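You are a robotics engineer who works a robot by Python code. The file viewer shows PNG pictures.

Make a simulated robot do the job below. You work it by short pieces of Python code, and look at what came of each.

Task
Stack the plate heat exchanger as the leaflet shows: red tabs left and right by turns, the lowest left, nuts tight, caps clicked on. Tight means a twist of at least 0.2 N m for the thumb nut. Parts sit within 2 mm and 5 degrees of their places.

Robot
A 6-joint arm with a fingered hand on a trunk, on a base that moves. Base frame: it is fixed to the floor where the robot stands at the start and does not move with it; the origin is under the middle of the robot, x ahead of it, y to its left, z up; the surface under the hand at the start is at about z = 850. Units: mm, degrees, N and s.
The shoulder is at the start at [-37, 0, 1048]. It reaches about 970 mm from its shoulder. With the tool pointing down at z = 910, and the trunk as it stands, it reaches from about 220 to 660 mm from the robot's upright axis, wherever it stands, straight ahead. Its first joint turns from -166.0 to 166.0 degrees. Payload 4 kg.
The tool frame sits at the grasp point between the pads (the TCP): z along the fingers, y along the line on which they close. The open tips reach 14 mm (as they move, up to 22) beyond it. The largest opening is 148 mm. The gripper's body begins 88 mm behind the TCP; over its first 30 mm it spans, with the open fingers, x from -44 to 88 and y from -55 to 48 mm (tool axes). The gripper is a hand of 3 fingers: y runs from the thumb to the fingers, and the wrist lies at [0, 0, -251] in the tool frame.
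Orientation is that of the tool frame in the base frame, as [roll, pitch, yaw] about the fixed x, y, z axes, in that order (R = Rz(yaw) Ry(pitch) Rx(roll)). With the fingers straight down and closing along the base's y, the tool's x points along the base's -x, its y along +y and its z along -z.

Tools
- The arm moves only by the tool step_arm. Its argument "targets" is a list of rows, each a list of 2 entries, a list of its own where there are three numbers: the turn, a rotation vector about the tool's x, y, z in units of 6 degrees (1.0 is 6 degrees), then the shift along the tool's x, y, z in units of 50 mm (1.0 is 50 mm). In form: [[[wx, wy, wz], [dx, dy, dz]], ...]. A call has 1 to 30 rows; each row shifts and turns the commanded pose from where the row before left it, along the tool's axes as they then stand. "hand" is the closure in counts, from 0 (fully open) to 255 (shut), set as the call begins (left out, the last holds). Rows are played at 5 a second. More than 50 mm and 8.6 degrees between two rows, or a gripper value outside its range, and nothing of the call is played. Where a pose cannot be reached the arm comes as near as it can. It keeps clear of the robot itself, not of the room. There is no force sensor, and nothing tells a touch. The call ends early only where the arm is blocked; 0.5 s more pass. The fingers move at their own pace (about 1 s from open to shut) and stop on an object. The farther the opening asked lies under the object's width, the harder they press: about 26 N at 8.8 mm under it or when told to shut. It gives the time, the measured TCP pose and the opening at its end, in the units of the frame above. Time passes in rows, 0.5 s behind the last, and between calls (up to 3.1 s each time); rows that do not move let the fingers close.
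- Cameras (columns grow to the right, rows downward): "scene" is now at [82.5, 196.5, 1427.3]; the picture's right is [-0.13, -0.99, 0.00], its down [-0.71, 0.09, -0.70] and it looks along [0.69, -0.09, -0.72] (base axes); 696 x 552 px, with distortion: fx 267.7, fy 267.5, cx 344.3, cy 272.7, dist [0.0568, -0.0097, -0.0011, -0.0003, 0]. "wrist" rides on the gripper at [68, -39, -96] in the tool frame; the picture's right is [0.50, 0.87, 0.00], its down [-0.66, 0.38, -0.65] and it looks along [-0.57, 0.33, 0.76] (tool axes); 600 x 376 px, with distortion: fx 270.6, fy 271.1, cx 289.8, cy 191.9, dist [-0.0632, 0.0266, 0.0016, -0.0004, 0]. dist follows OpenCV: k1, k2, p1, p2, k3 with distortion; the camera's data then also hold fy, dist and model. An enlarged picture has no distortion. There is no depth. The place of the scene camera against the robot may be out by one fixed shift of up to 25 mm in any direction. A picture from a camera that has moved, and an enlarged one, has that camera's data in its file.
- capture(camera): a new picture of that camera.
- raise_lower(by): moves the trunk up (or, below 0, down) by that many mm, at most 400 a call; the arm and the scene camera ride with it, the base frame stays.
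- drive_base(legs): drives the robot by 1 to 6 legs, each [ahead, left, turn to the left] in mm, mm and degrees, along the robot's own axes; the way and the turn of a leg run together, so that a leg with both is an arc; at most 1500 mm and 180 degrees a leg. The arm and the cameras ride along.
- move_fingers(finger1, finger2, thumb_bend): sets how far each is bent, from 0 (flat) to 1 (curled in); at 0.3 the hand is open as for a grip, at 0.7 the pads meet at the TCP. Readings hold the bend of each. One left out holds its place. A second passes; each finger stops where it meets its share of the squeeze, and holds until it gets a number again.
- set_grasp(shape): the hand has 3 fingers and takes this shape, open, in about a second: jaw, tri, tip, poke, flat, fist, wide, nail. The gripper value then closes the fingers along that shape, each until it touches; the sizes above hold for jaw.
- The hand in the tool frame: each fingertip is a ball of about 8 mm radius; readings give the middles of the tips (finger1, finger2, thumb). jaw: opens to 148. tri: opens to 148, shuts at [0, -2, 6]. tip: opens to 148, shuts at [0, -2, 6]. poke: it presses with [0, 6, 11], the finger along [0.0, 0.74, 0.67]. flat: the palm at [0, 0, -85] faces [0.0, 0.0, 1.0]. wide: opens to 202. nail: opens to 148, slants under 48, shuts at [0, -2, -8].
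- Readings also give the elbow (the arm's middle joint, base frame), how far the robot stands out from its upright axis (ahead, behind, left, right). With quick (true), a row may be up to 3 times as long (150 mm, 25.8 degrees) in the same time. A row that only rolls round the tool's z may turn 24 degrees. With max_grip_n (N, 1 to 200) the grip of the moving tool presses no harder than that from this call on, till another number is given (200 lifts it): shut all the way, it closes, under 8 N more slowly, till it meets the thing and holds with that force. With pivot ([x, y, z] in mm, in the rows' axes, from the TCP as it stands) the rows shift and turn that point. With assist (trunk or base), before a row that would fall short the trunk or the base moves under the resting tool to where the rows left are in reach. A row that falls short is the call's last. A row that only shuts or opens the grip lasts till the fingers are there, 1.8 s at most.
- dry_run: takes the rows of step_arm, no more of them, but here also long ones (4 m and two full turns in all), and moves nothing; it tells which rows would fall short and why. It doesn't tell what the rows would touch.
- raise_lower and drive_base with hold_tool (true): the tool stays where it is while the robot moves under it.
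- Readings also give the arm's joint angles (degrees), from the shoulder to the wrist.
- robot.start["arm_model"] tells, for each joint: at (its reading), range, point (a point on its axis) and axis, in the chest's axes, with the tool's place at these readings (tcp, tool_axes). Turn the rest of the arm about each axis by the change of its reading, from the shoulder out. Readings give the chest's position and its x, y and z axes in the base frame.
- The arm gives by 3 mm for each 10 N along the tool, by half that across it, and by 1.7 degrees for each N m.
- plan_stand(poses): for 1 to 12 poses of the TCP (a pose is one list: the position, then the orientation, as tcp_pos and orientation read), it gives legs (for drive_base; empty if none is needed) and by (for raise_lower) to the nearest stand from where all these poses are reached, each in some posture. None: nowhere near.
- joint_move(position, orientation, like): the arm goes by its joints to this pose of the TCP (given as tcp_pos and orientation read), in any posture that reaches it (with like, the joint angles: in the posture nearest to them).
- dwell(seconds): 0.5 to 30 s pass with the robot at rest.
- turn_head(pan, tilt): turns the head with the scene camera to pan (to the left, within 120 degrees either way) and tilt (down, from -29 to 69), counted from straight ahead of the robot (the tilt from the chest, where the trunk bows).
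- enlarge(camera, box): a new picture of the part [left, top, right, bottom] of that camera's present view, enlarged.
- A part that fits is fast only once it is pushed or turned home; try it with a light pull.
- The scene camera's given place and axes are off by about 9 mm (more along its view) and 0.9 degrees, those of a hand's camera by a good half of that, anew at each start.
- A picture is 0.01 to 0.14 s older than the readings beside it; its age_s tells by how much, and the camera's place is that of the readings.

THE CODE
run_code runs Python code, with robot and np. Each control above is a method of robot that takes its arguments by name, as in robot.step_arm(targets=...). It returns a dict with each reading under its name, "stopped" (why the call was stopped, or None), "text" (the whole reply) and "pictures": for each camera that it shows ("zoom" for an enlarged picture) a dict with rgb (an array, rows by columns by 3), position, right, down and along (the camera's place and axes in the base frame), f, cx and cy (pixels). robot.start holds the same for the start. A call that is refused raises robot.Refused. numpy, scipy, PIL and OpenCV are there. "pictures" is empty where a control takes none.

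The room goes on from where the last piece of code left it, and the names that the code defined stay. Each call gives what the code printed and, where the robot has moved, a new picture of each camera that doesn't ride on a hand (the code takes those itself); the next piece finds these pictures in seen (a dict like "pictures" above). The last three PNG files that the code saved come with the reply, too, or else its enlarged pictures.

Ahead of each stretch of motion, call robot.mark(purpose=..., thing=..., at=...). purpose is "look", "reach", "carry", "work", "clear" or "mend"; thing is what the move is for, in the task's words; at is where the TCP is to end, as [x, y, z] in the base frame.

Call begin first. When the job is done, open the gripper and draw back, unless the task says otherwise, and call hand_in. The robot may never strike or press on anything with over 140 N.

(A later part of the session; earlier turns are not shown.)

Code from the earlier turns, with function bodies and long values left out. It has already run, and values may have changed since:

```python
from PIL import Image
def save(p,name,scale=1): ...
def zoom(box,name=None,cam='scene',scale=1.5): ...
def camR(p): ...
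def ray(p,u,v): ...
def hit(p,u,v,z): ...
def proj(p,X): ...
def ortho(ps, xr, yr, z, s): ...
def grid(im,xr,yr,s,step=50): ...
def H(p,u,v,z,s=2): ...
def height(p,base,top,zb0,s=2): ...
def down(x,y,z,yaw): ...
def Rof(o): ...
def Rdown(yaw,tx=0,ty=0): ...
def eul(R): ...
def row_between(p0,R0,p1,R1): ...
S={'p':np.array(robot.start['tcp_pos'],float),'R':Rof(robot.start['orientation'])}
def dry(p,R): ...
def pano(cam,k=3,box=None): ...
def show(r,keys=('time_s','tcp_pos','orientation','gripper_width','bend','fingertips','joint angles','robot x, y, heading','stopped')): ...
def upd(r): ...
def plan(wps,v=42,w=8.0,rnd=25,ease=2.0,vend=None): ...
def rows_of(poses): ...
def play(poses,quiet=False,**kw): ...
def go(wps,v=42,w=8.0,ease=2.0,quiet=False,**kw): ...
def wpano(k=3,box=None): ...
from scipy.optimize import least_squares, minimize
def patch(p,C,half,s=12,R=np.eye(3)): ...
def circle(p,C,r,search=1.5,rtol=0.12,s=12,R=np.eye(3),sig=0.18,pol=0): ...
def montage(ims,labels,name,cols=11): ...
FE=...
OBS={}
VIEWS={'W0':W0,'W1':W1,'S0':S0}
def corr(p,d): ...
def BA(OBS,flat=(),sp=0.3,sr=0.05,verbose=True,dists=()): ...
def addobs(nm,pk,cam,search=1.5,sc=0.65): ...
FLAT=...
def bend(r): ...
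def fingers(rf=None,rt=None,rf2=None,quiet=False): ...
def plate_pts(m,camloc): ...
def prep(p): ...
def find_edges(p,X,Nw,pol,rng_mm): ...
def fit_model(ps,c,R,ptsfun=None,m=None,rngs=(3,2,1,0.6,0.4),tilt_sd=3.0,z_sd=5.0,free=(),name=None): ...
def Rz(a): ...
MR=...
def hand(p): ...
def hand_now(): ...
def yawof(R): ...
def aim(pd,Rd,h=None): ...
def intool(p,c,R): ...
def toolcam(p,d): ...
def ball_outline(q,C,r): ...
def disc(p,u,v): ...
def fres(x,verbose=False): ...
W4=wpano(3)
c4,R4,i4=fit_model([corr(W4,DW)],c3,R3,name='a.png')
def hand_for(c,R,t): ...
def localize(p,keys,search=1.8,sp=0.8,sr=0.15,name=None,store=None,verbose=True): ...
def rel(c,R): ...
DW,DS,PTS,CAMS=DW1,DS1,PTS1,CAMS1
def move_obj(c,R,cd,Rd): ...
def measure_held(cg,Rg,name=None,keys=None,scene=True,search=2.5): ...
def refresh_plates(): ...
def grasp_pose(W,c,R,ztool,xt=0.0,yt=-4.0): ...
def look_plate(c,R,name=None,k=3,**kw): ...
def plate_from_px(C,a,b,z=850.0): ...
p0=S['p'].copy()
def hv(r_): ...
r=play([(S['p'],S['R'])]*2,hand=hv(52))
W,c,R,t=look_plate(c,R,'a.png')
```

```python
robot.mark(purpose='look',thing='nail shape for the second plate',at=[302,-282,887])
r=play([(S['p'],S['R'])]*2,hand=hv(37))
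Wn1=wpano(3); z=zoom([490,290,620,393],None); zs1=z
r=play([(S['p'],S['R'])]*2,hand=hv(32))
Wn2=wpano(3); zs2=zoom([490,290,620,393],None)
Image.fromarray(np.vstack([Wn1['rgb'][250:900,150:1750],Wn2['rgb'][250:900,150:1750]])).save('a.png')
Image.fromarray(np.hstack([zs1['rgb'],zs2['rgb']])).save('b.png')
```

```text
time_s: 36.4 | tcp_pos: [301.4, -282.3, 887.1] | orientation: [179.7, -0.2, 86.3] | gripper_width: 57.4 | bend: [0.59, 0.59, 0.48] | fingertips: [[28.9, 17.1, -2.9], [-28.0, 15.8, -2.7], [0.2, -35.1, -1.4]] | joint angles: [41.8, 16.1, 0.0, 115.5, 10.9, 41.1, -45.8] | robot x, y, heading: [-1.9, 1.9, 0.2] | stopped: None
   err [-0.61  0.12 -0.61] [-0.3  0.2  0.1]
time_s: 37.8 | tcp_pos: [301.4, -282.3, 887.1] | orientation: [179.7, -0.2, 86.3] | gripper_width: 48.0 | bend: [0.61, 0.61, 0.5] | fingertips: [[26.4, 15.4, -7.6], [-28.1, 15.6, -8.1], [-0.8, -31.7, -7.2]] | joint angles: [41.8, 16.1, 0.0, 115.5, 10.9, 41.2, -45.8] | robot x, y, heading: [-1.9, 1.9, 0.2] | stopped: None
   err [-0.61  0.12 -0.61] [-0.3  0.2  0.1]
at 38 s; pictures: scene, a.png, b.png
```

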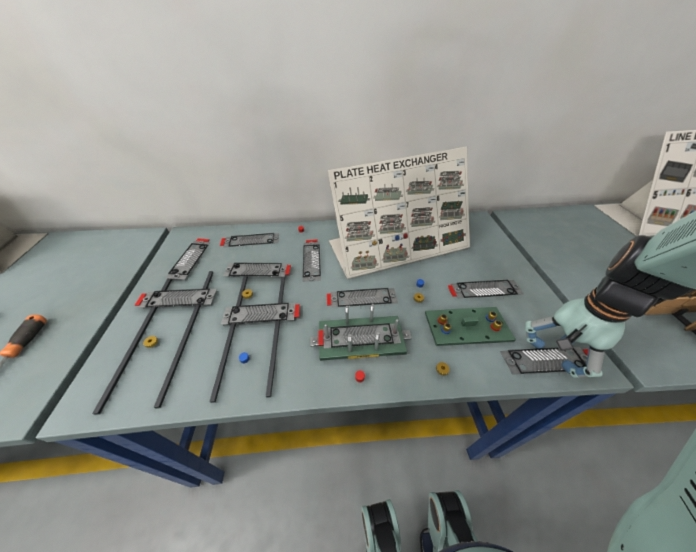

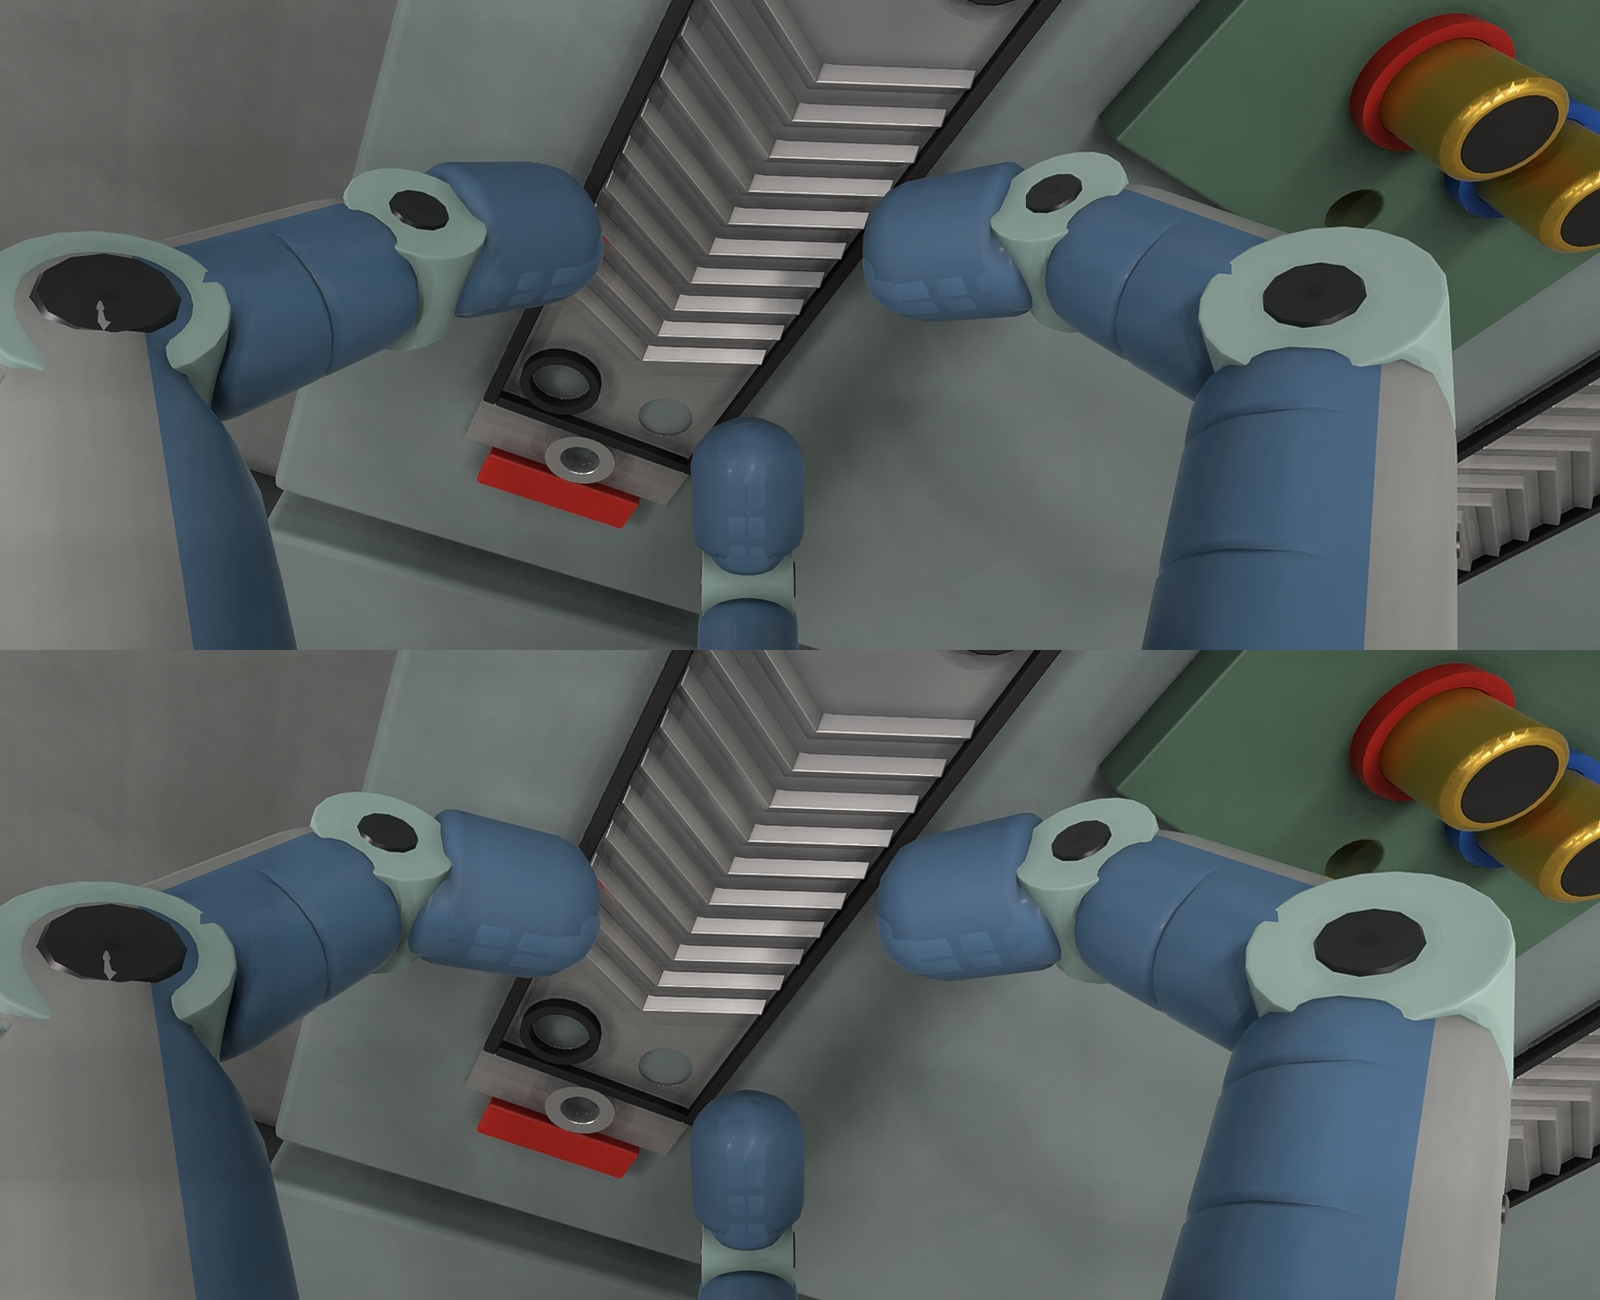

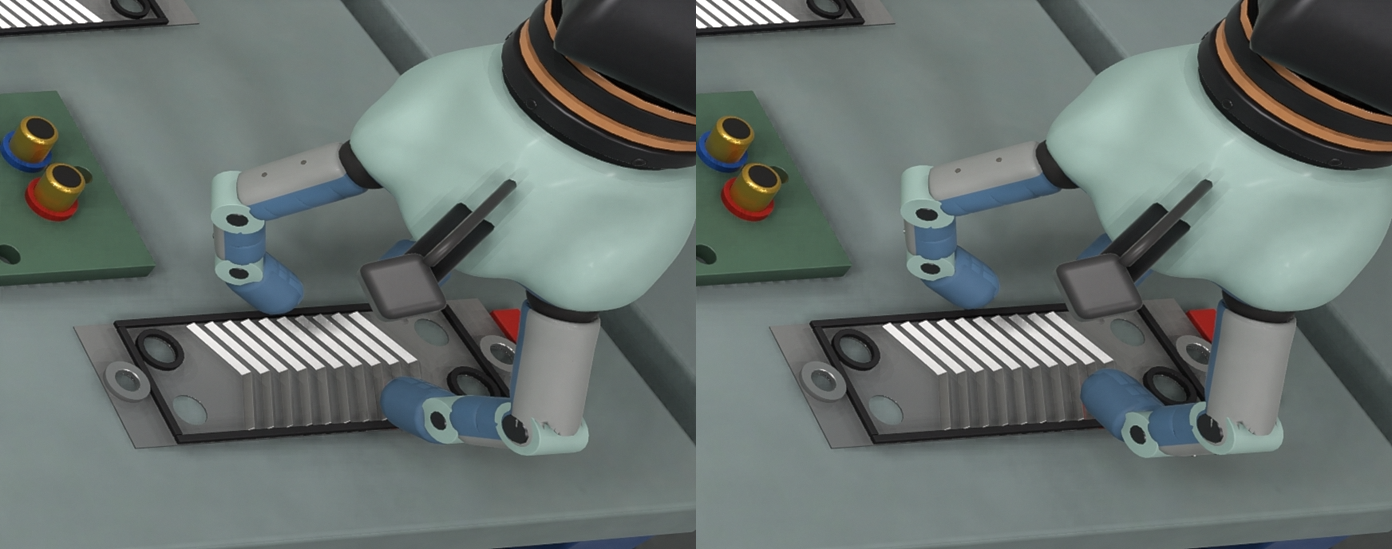

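```python
import inspect
MOUNT_PRIOR=(np.array([3.3,2.3,-4.4]),np.array([1.0,0.4,0.2]))
def BA(OBS,flat=(),sp=0.7,sr=0.12,verbose=True):
    names=sorted({k for _,k in OBS if sum(1 for v,kk in OBS if kk==k)>1}); vs=sorted({v for v,_ in OBS})
    X0=[]
    for k in names:
        v=[v for v,kk in OBS if kk==k][0]; X0.append(PTS[k] if k in PTS else hit(VIEWS[v],*OBS[(v,k)],FE[k][0]))
    def unpack(x): return x[:6],x[6:12],x[12:12+6*len(vs)].reshape(-1,6),dict(zip(names,x[12+6*len(vs):].reshape(-1,3)))
    def cams(x):
        dw,ds,dv,_=unpack(x); return {v:corr(corr(VIEWS[v],dw if v[0]=='W' else ds),dv[i]) for i,v in enumerate(vs)}
    keys=[(v,k) for v,k in OBS if k in names]
    def res(x):
        dw,ds,dv,P=unpack(x); C=cams(x); r=[]
        for v,k in keys: r.append((proj(C[v],P[k])-OBS[(v,k)])/(1.5 if k[:3] in('pin','lug') else 0.5))
        r+=[(MR@dw[:3]-MOUNT_PRIOR[0])/MOUNT_PRIOR[1],dw[3:]/0.5,ds[:3]/12,ds[3:]/0.8,(dv[:,:3]/sp).ravel(),(dv[:,3:]/sr).ravel()]
        for grp in flat:
            z=np.array([P[k][2] for k in grp if k in P]); r.append((z-z.mean())/0.1)
        return np.concatenate(r)
    x0=np.concatenate([DW,DS,np.zeros(6*len(vs)),np.ravel(X0)]); s=least_squares(res,x0,loss='soft_l1',f_scale=2)
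    dw,ds,dv,P=unpack(s.x)
    if verbose: print('wrist',dw,MR@dw[:3],'scene',ds); print(dict(zip(vs,dv)))
    return dw,ds,P,cams(s.x)
DW,DS,PTS,CAMS=BA(OBS,FLAT)
st=np.array([PTS[k] for k in('stFL','stFR','stNL','stNR')]); d=st[0]+st[2]-st[1]-st[3]; d2=st[0]+st[1]-st[2]-st[3]
BYAW=float(np.degrees([np.arctan2(d[1],d[0]),np.arctan2(d2[1],d2[0])+np.pi/2]).mean()); BC=np.r_[st.mean(0)[:2],(PTS['pinL'][2]+PTS['pinR'][2])/2]
print(BC,BYAW,st[0,2],PTS['e1L'],PTS['capR1'],PTS['nut1'],PTS['nzLF']); refresh_plates()
c4n,R4n,_=fit_model([corr(W4,DW)],c4+[2,2,4],R4); t4=intool(W4,c4n,R4n); print('held A in tool',t4[0],eul(t4[1])); YB=t4[0][1]+1.85
c,R,i=fit_model([corr(Wn2,DW)],c+[-1,0,4],R); print(c,eul(R),i['inl'],intool(Wn2,c,R)[0])
```

```text
wrist [ 3.78  1.69 -4.35  0.26 -0.73  0.16] [ 3.25  2.49 -4.4 ] scene [ 3.81  8.42 -6.64  0.21 -0.3   0.6 ]
{'S0': array([ 0.05, -0.  ,  0.04, -0.  , -0.  ,  0.01]), 'S5': array([-0.04,  0.03, -0.06,  0.01, -0.  ,  0.  ]), 'W0': array([ 0.55, -0.09,  0.14,  0.1 ,  0.01,  0.15]), 'W1': array([-0.4 ,  0.25, -0.26, -0.05, -0.01, -0.25]), 'W2': array([-0.32, -0.41, -0.24, -0.01, -0.04,  0.04]), 'W5': array([ 0.75,  0.49,  0.6 , -0.02,  0.  ,  0.02])}
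[407.54 116.43 917.24] 86.7452232511332 929.5251761128733 [536.82 167.03 853.46] [313.49 134.9  863.17] [503.32 -58.79 863.25] [422.8  -91.27 879.43]
A [328.89 456.43 862.46] 88.9
B [532.16  86.31 853.46] 86.7
C [ 516.35 -256.52  853.46] 87.1
D [ 292.23 -211.17  853.46] -93.3
E [510.53 363.95 862.46] -93.6
F [675.64 388.61 862.46] -98.7
G [593.73 581.24 862.46] 85.2
H [704.07 222.11 853.46] -2.6
I [835.39 418.84 853.46] 89.3
J [759.64 597.78 857.96] -9.6
held A in tool [ 1.76 -1.52  2.85] [-179.57   -0.07   -0.08]
[ 301.39 -282.63  852.89] [ 0.16  0.12 86.38] 372 [-0.31 -1.62 33.14]
at 38 s; pictures: none, as the robot has not moved
```

```python
robot.mark(purpose='mend',thing='second plate (two-finger pinch)',at=[302,-308,862])
TILT=5.0
def pinch_pose(c,R,hyaw,mid_tool,ball_h,du=-4.0):
    """hand pose whose two-finger midpoint is over the plate's middle, ball centres ball_h over the table"""
    y=yawof(R)+90; y+=180*round((hyaw-y)/180); Rd=Rdown(y,TILT); ty=Rdown(y)[:,1]
    m=np.r_[c[:2],c[2]-3.45+ball_h]+du*ty
    return m-Rd@mid_tool,Rd
h=hand(Wn2); pd,Rd=pinch_pose(c,R,180,np.array([0,20.7,4.6]),20); pc=S['p']+(pd-h[0]); print(pd,eul(Rd))
r=go([(pc,Rd)],hand=135,max_grip_n=10)
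print(np.linalg.norm(S['tips'][:,:2],axis=1))
W,c,R,t=look_plate(c,R,'a.png')
```

```text
[ 299.86 -306.8   875.83] [-175.      0.    176.38]
time_s: 40.9 | tcp_pos: [298.4, -307.9, 876.5] | orientation: [-174.9, 0.1, 176.4] | gripper_width: 69.9 | bend: [0.52, 0.51, 0.5] | fingertips: [[36.8, 21.4, 4.2], [-36.8, 21.1, 4.4], [-0.1, -43.1, 5.9]] | joint angles: [41.8, 17.4, 0.0, 115.6, 4.8, 36.1, -131.3] | robot x, y, heading: [-1.9, 1.9, 0.2] | stopped: None
   err [-0.63 -1.13 -0.99] [ 0.1  -0.1  -0.01]
[42.57 42.42 43.1 ]
  plate [ 298.96 -281.96  854.21] [-0.29  0.18 86.69] 322 330 in tool [ 0.41 28.56 20.87] [179.76   5.08  89.63] hand-cmd [-1.39 -1.69  0.12]
at 41 s; pictures: scene, a.png
```

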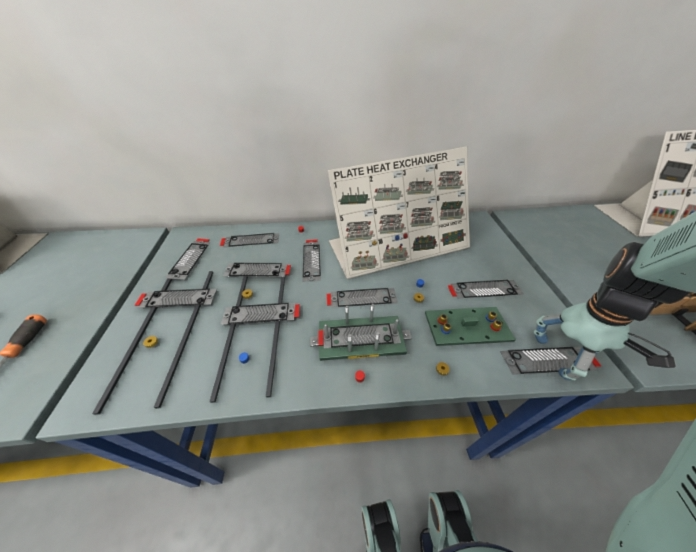

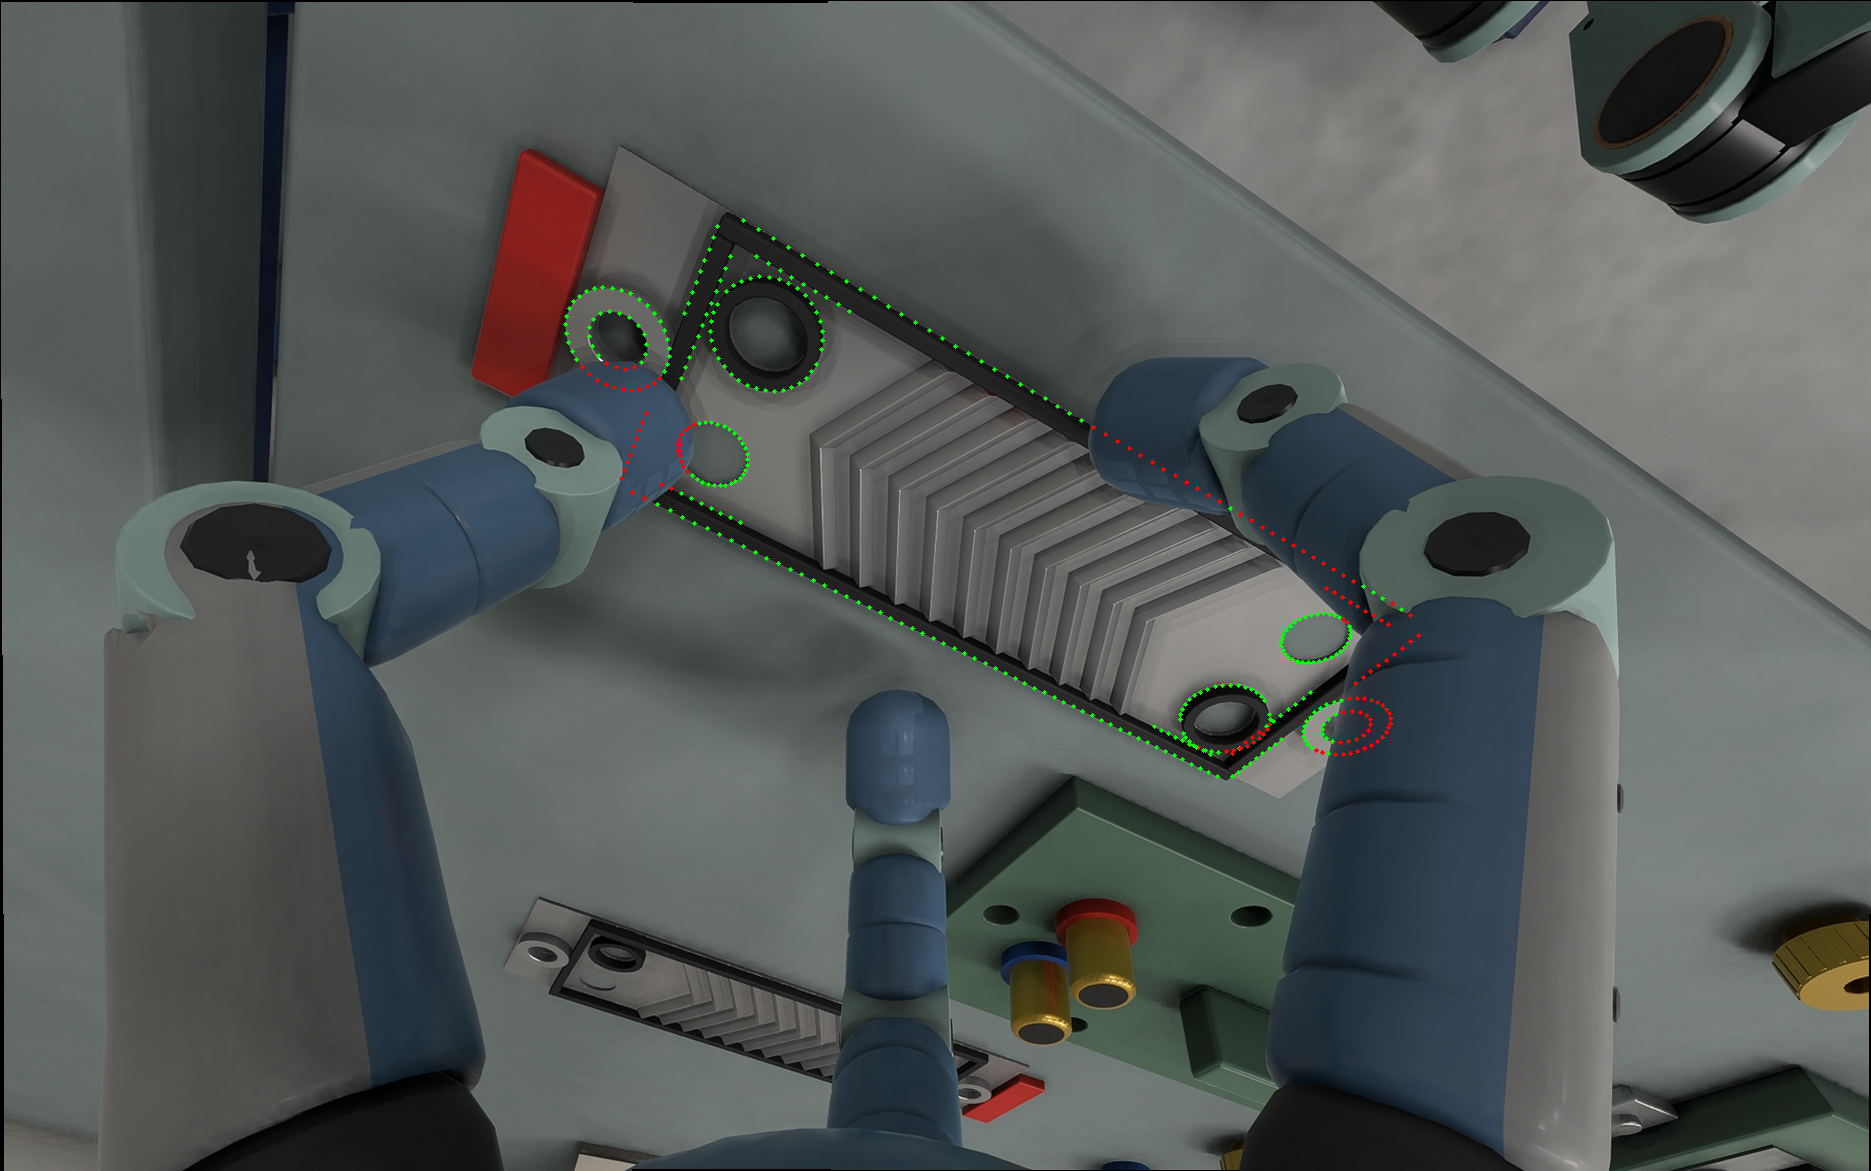

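```python
TILT=7.0; XB=1.0
h=hand(W); pd,Rd=pinch_pose(c,R,180,np.array([XB,21.2,4.3]),6.5); pc,Rc=aim(pd,Rd,h); print(pd,pc,eul(Rc))
r=go([(pc+[0,0,6],Rc,8),(pc,Rc,4)],ease=1)
p0=S['p'].copy()
r=play([(p0+[0,0,-d],Rc) for d in (1,2,3,3,3)],hand=175)
W,c,R,t=look_plate(c,R,'a.png')
```

```text
[ 298.55 -306.49  864.11] [ 299.94 -304.81  863.99] [-173.26   -0.09  176.75]
time_s: 42.0 | tcp_pos: [300.2, -303.9, 866.1] | orientation: [-173.6, 0.0, 176.7] | gripper_width: 69.4 | bend: [0.52, 0.52, 0.5] | fingertips: [[36.8, 21.4, 4.2], [-36.8, 21.1, 4.4], [-0.1, -43.1, 5.9]] | joint angles: [40.7, 18.3, 0.0, 116.6, 3.0, 33.5, -129.2] | robot x, y, heading: [-1.9, 1.9, 0.2] | stopped: None
   err [0.26 0.91 2.11] [-0.34 -0.08  0.06]
time_s: 43.4 | tcp_pos: [299.6, -304.9, 860.2] | orientation: [-173.5, 0.0, 176.7] | gripper_width: 46.9 | bend: [0.62, 0.62, 0.5] | fingertips: [[25.1, 15.2, -9.4], [-26.5, 15.2, -8.2], [-0.4, -31.0, -8.5]] | joint angles: [40.6, 18.8, 0.0, 117.0, 2.7, 32.4, -128.8] | robot x, y, heading: [-1.9, 1.9, 0.2] | stopped: None
   err [-0.34 -0.09 -0.79] [-0.24 -0.08  0.06]
  plate [ 303.84 -282.34  852.13] [-0.22  0.04 86.78] 256 264 in tool [-1.93 24.2   3.64] [179.72   6.53  89.86] hand-cmd [ 0.6  -1.01 -2.48]
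at 43 s; pictures: scene, a.png
```

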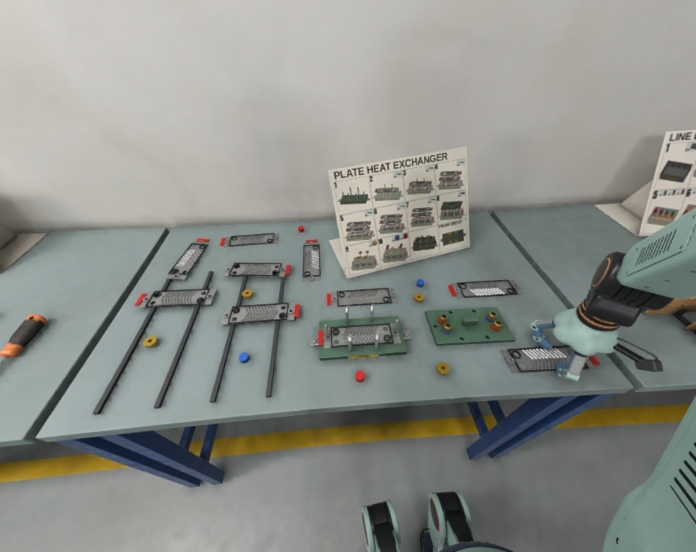

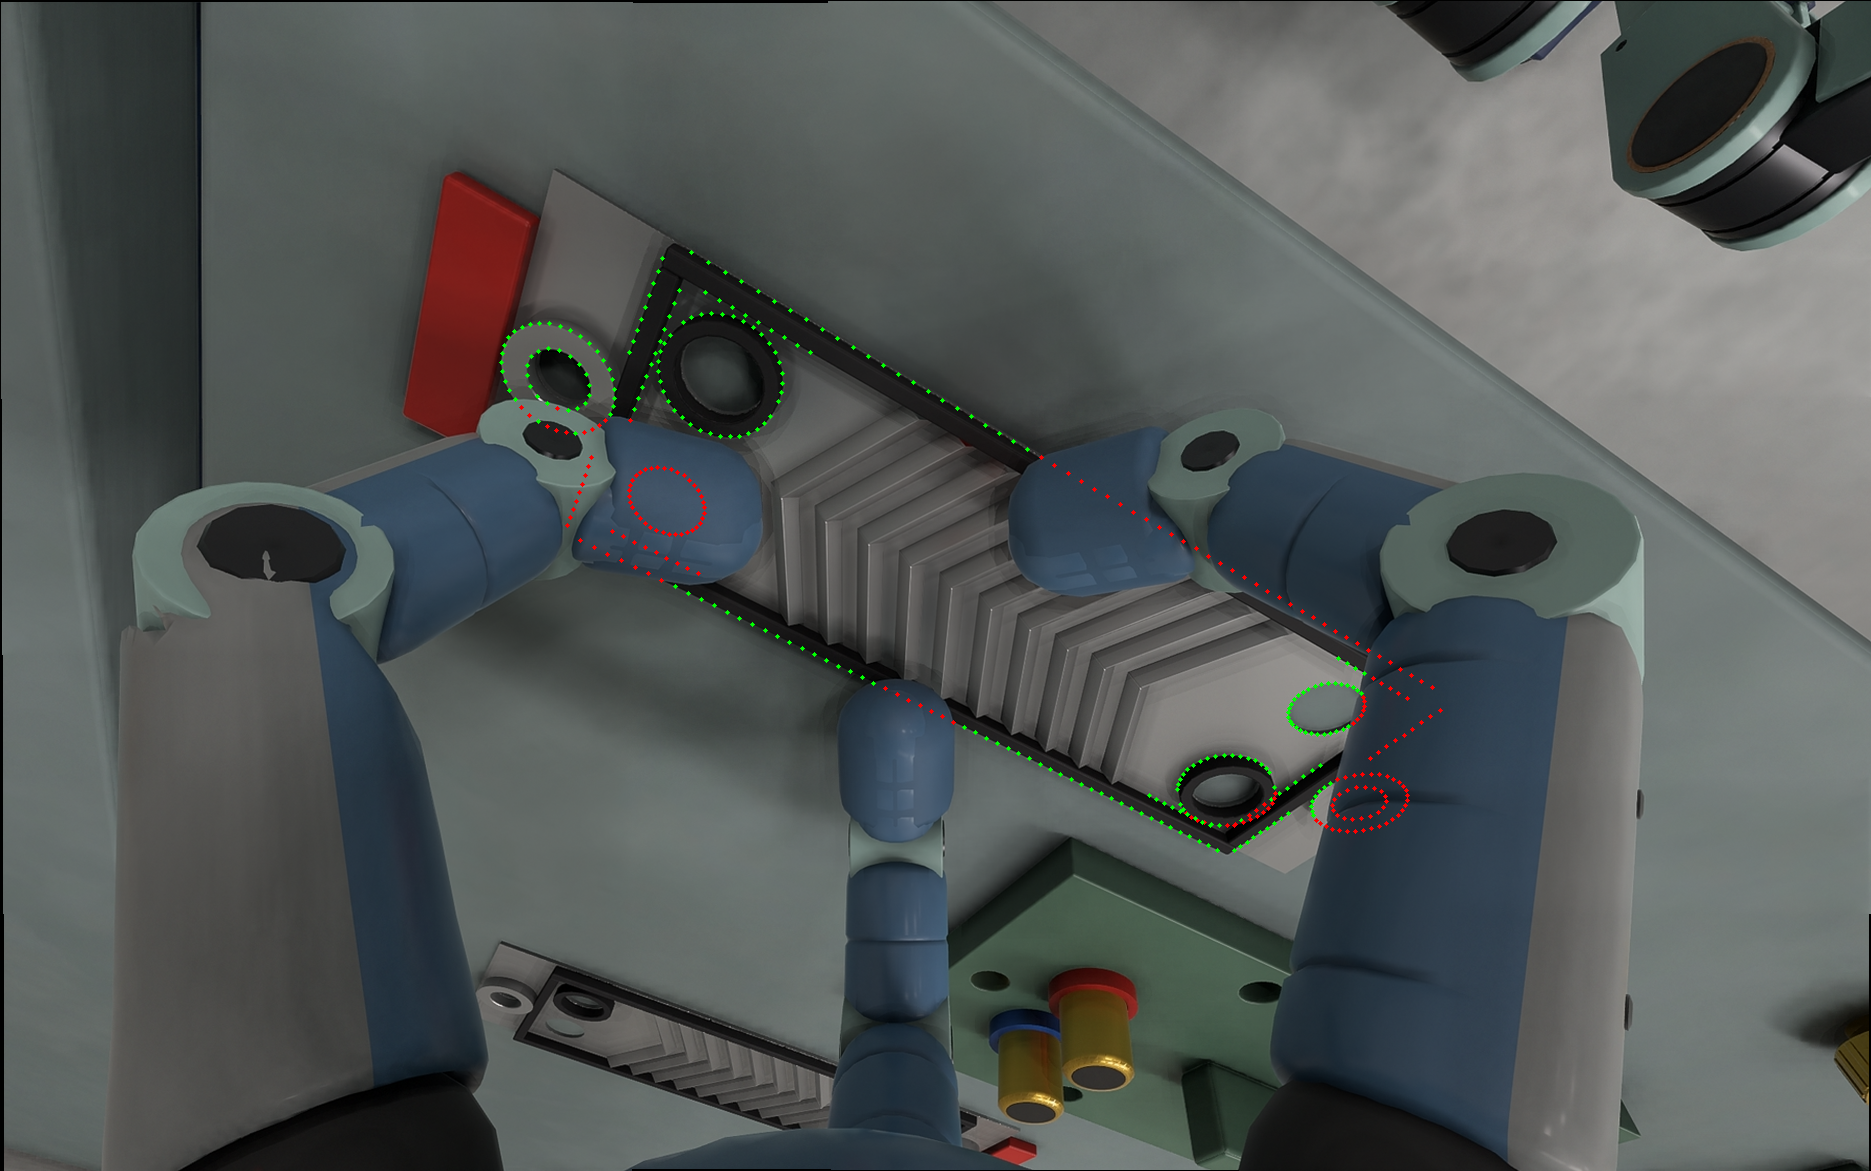

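```python
p0=S['p'].copy(); pc=p0+[2.8,-1,12]
r=go([(pc,S['R'],8)],ease=1,quiet=True)
r=play([(pc,S['R'])],hand=141,max_grip_n=12); print(np.linalg.norm(S['tips'][:,:2],axis=1))
W,c,R,t=look_plate(c,R,'a.png')
```

```text
time_s: 45.3 | tcp_pos: [301.0, -306.2, 870.3] | orientation: [-173.5, 0.0, 176.7] | gripper_width: 66.2 | bend: [0.53, 0.53, 0.48] | fingertips: [[35.6, 20.2, 3.0], [-35.8, 20.2, 1.2], [-0.5, -40.9, 2.5]] | joint angles: [40.6, 17.8, 0.0, 116.2, 2.6, 34.3, -128.6] | robot x, y, heading: [-1.9, 1.9, 0.2] | stopped: None
   err [-1.74 -0.39 -2.69] [-0.24 -0.08  0.06]
[40.93 41.11 40.9 ]
  plate [ 302.46 -281.5   853.4 ] [-0.26 -0.15 86.82] 316 322 in tool [ 0.65 26.04 14.59] [179.71   6.57  89.85] hand-cmd [-1.04  0.07 -2.17]
at 45 s; pictures: scene, a.png
```

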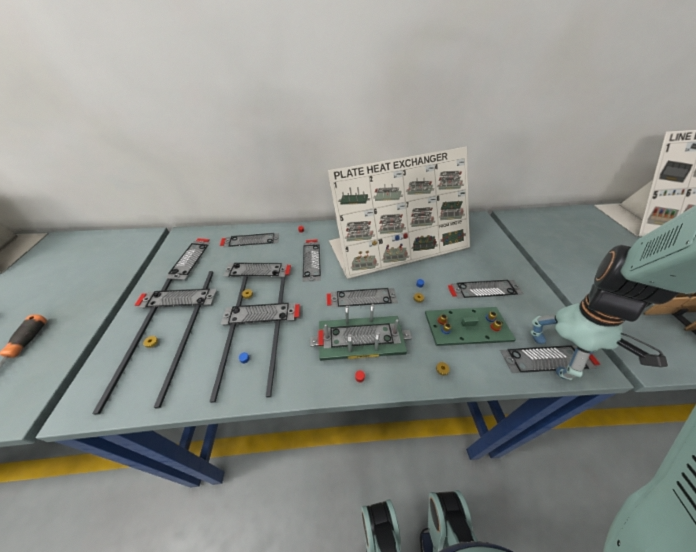

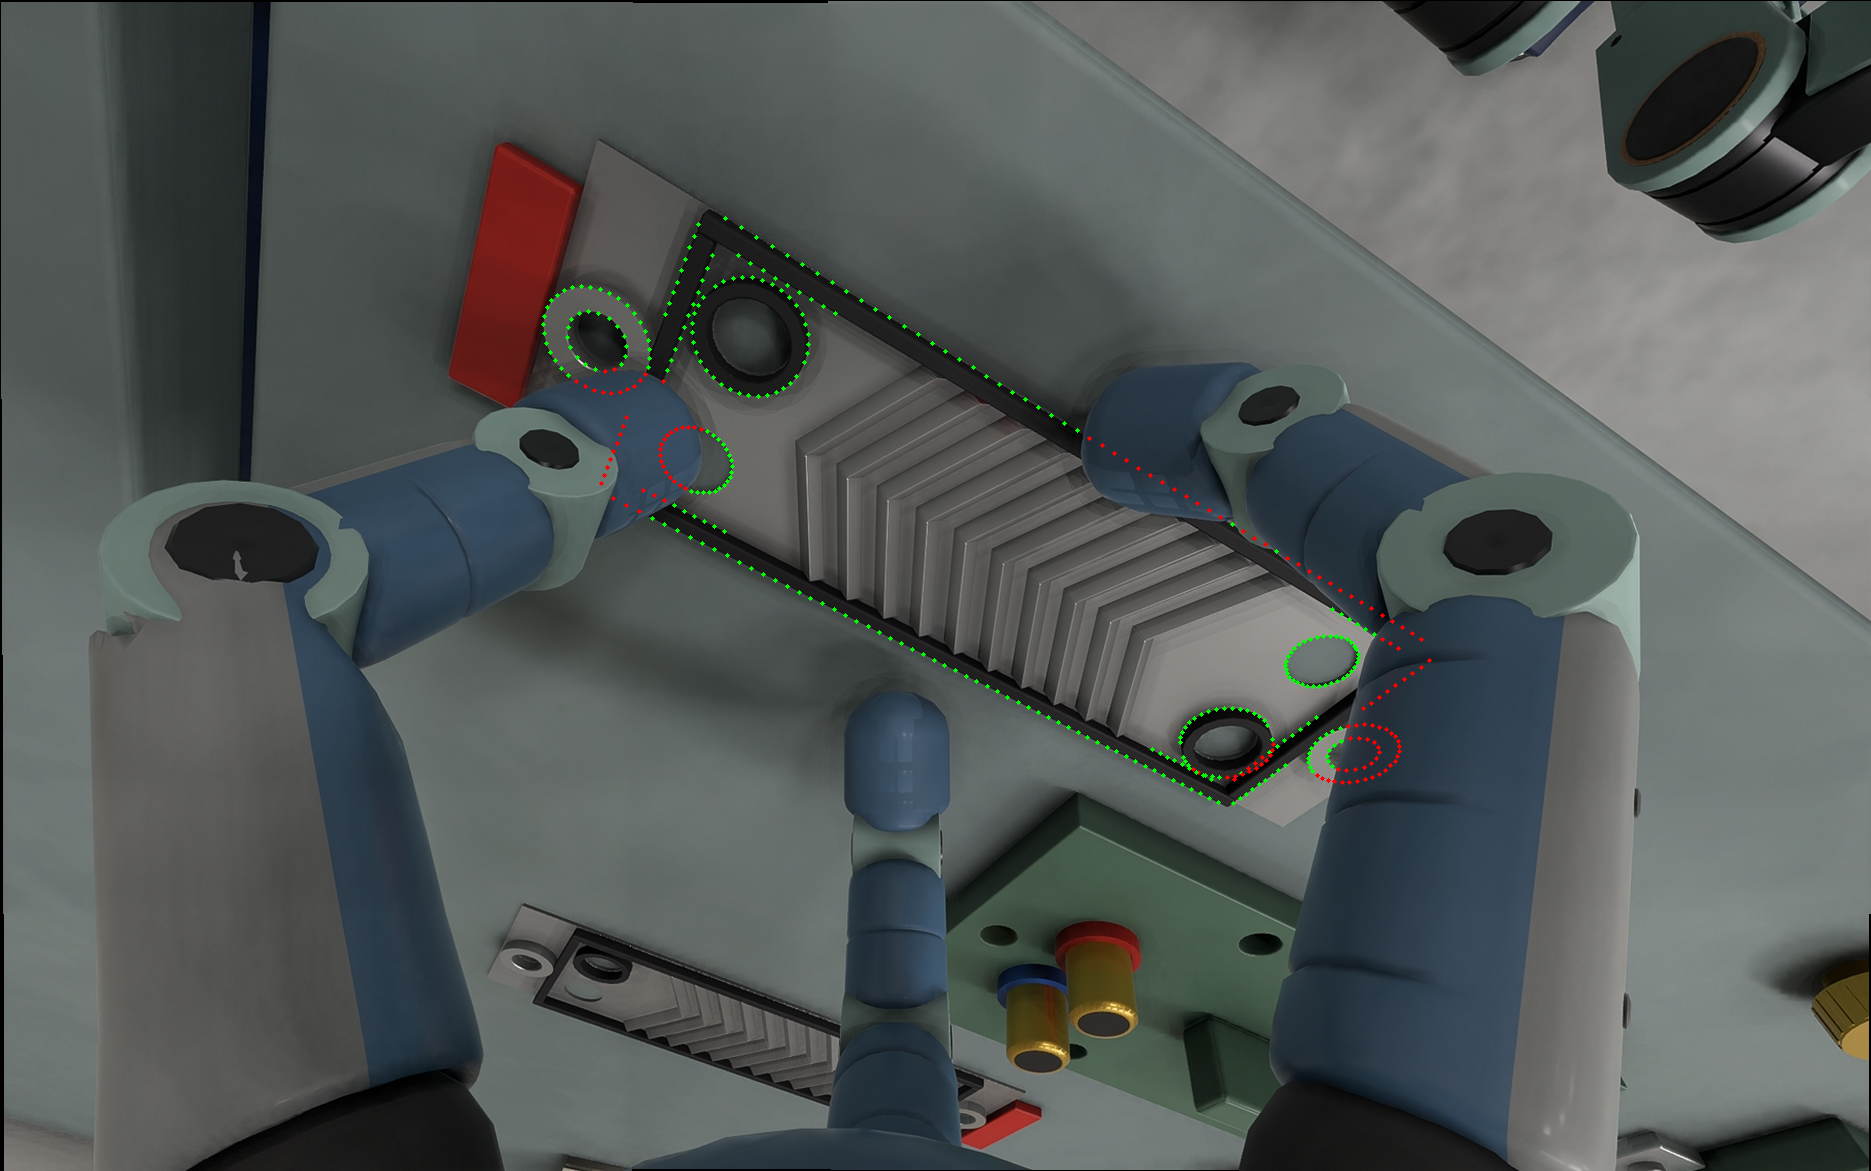

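```python
h=hand(W); pd,Rd=pinch_pose(c,R,180,np.array([XB,20.2,2.2]),4.0); pc=S['p']+(pd-h[0]); pc[2]-=1.0; Rc=S['R']; print(pd,pc)
r=go([(np.r_[pc[:2],pc[2]+7],Rc,5),(pc,Rc,4)],ease=1)
W,c,R,t=look_plate(c,R); Wa=W
p0=S['p'].copy()
r=play([(p0+[0,0,-d],Rc) for d in (1.5,2)],hand=151)
W,c,R,t=look_plate(c,R)
Image.fromarray(np.vstack([Wa['rgb'][250:900,350:1650],W['rgb'][250:900,350:1650]])).save('a.png')
```

```text
[ 302.14 -305.3   858.6 ] [ 303.18 -305.37  859.77]
time_s: 46.6 | tcp_pos: [302.7, -304.9, 862.9] | orientation: [-173.8, 0.1, 176.6] | gripper_width: 65.7 | bend: [0.53, 0.53, 0.48] | fingertips: [[35.6, 20.2, 3.0], [-35.0, 18.9, 2.8], [-0.5, -40.9, 2.5]] | joint angles: [40.6, 18.8, 0.0, 116.3, 3.2, 33.3, -129.1] | robot x, y, heading: [-1.9, 1.9, 0.2] | stopped: None
   err [-0.48  0.47  3.13] [-0.54 -0.17  0.17]
  plate [ 304.87 -281.63  854.05] [-0.35 -0.07 86.74] 300 311 in tool [ 1.01 24.52  7.24] [179.86   6.27  89.87] hand-cmd [1.27 0.12 4.13]
time_s: 47.5 | tcp_pos: [303.2, -305.9, 860.0] | orientation: [-173.6, -0.1, 176.6] | gripper_width: 59.0 | bend: [0.57, 0.57, 0.48] | fingertips: [[32.2, 16.2, -1.3], [-31.1, 16.3, -2.1], [-0.1, -35.3, -0.9]] | joint angles: [40.4, 19.2, 0.0, 116.4, 2.9, 32.8, -128.8] | robot x, y, heading: [-1.9, 1.9, 0.2] | stopped: None
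   err [ 0.02 -0.53  2.23] [-0.34  0.03  0.14]
  plate [ 304.77 -283.97  851.8 ] [-0.27 -0.01 87.09] 279 285 in tool [-0.53 21.91  4.07] [179.7    6.25  89.65] hand-cmd [-0.16  0.12  0.46]
at 47 s; pictures: scene, a.png
```

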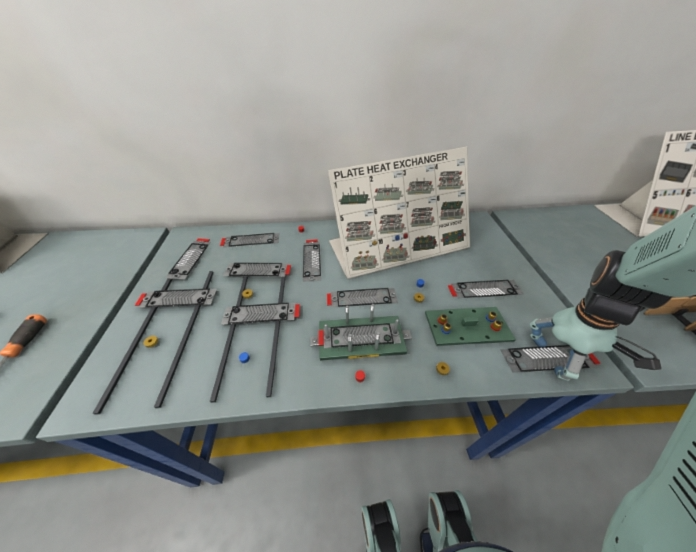

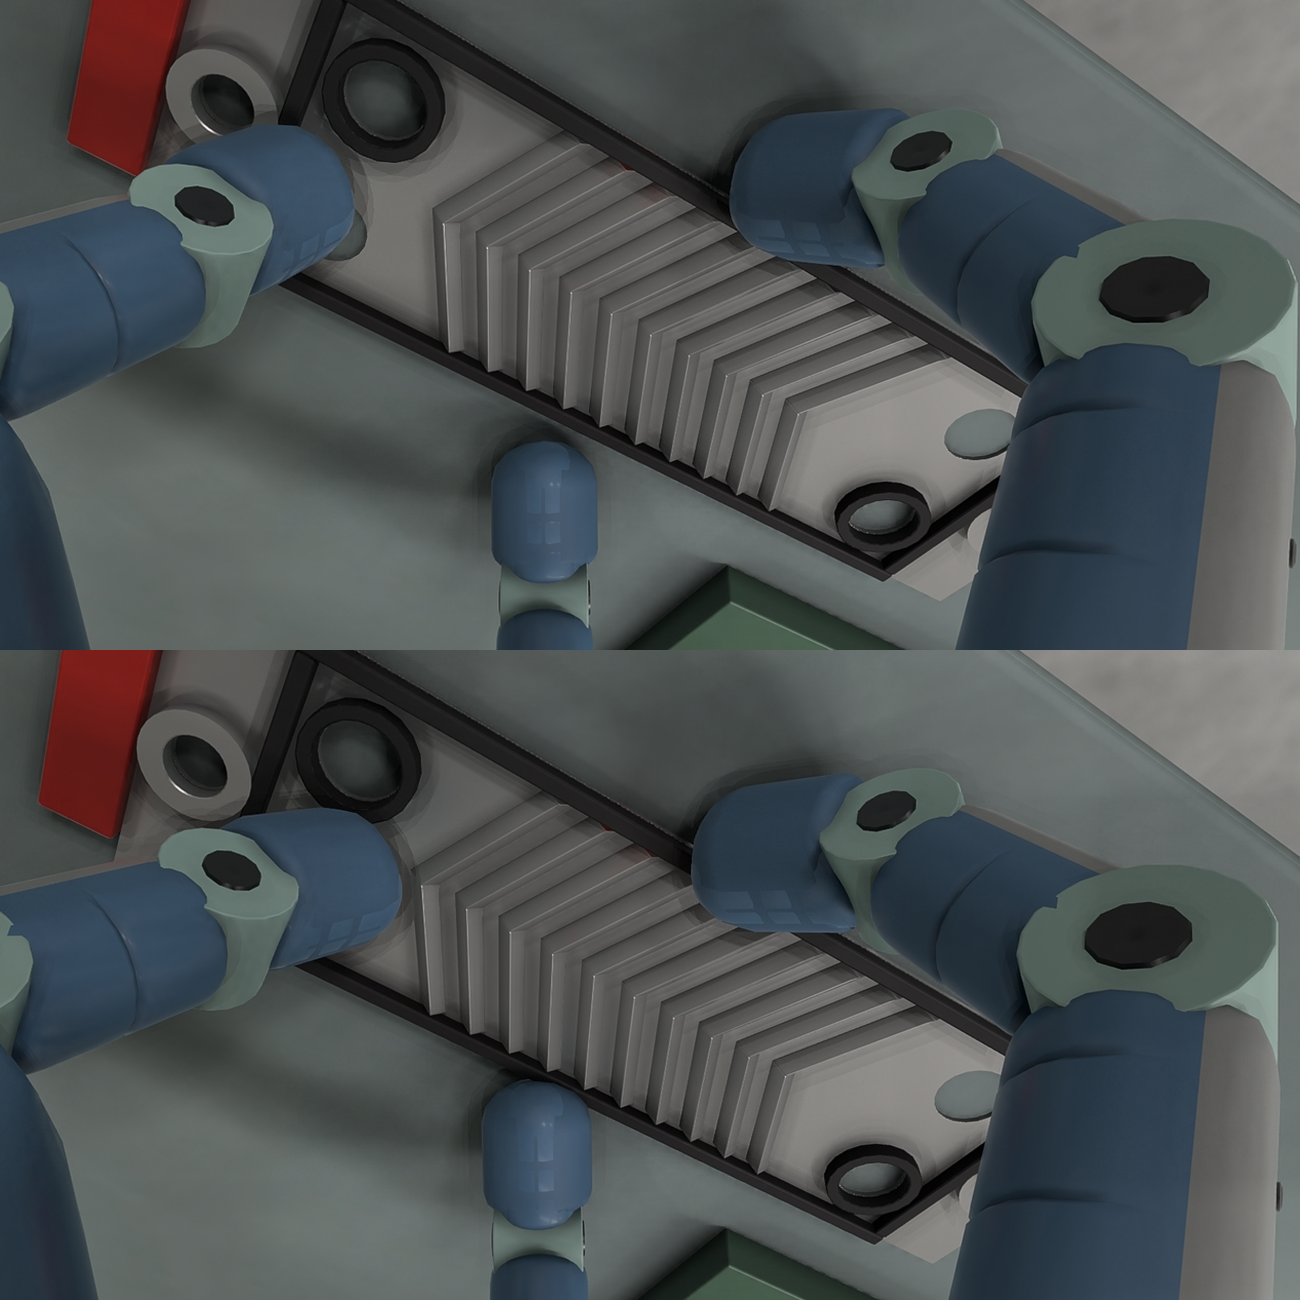

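```python
p0=S['p'].copy()
r=play([(p0+[0,0,d],Rc) for d in (2,5,10,16,19)])
W,c,R,t=look_plate(c,R,'a.png',rngs=(5,3,2,1,0.6,0.4))
```

```text
time_s: 48.8 | tcp_pos: [302.4, -305.1, 876.3] | orientation: [-173.5, 0.0, 176.7] | gripper_width: 60.7 | bend: [0.55, 0.55, 0.44] | fingertips: [[32.7, 19.0, -1.5], [-33.8, 18.6, -0.2], [0.2, -38.1, -1.4]] | joint angles: [40.6, 17.3, 0.0, 116.0, 2.5, 35.0, -128.6] | robot x, y, heading: [-1.9, 1.9, 0.2] | stopped: None
   err [-0.78  0.27 -0.47] [-0.24 -0.08  0.06]
  plate [ 304.92 -283.06  853.75] [-0.33 -0.03 86.99] 334 337 in tool [ 0.01 24.29 19.11] [179.75   6.58  89.67] hand-cmd [ 0.43  0.4  -1.27]
at 49 s; pictures: scene, a.png
```

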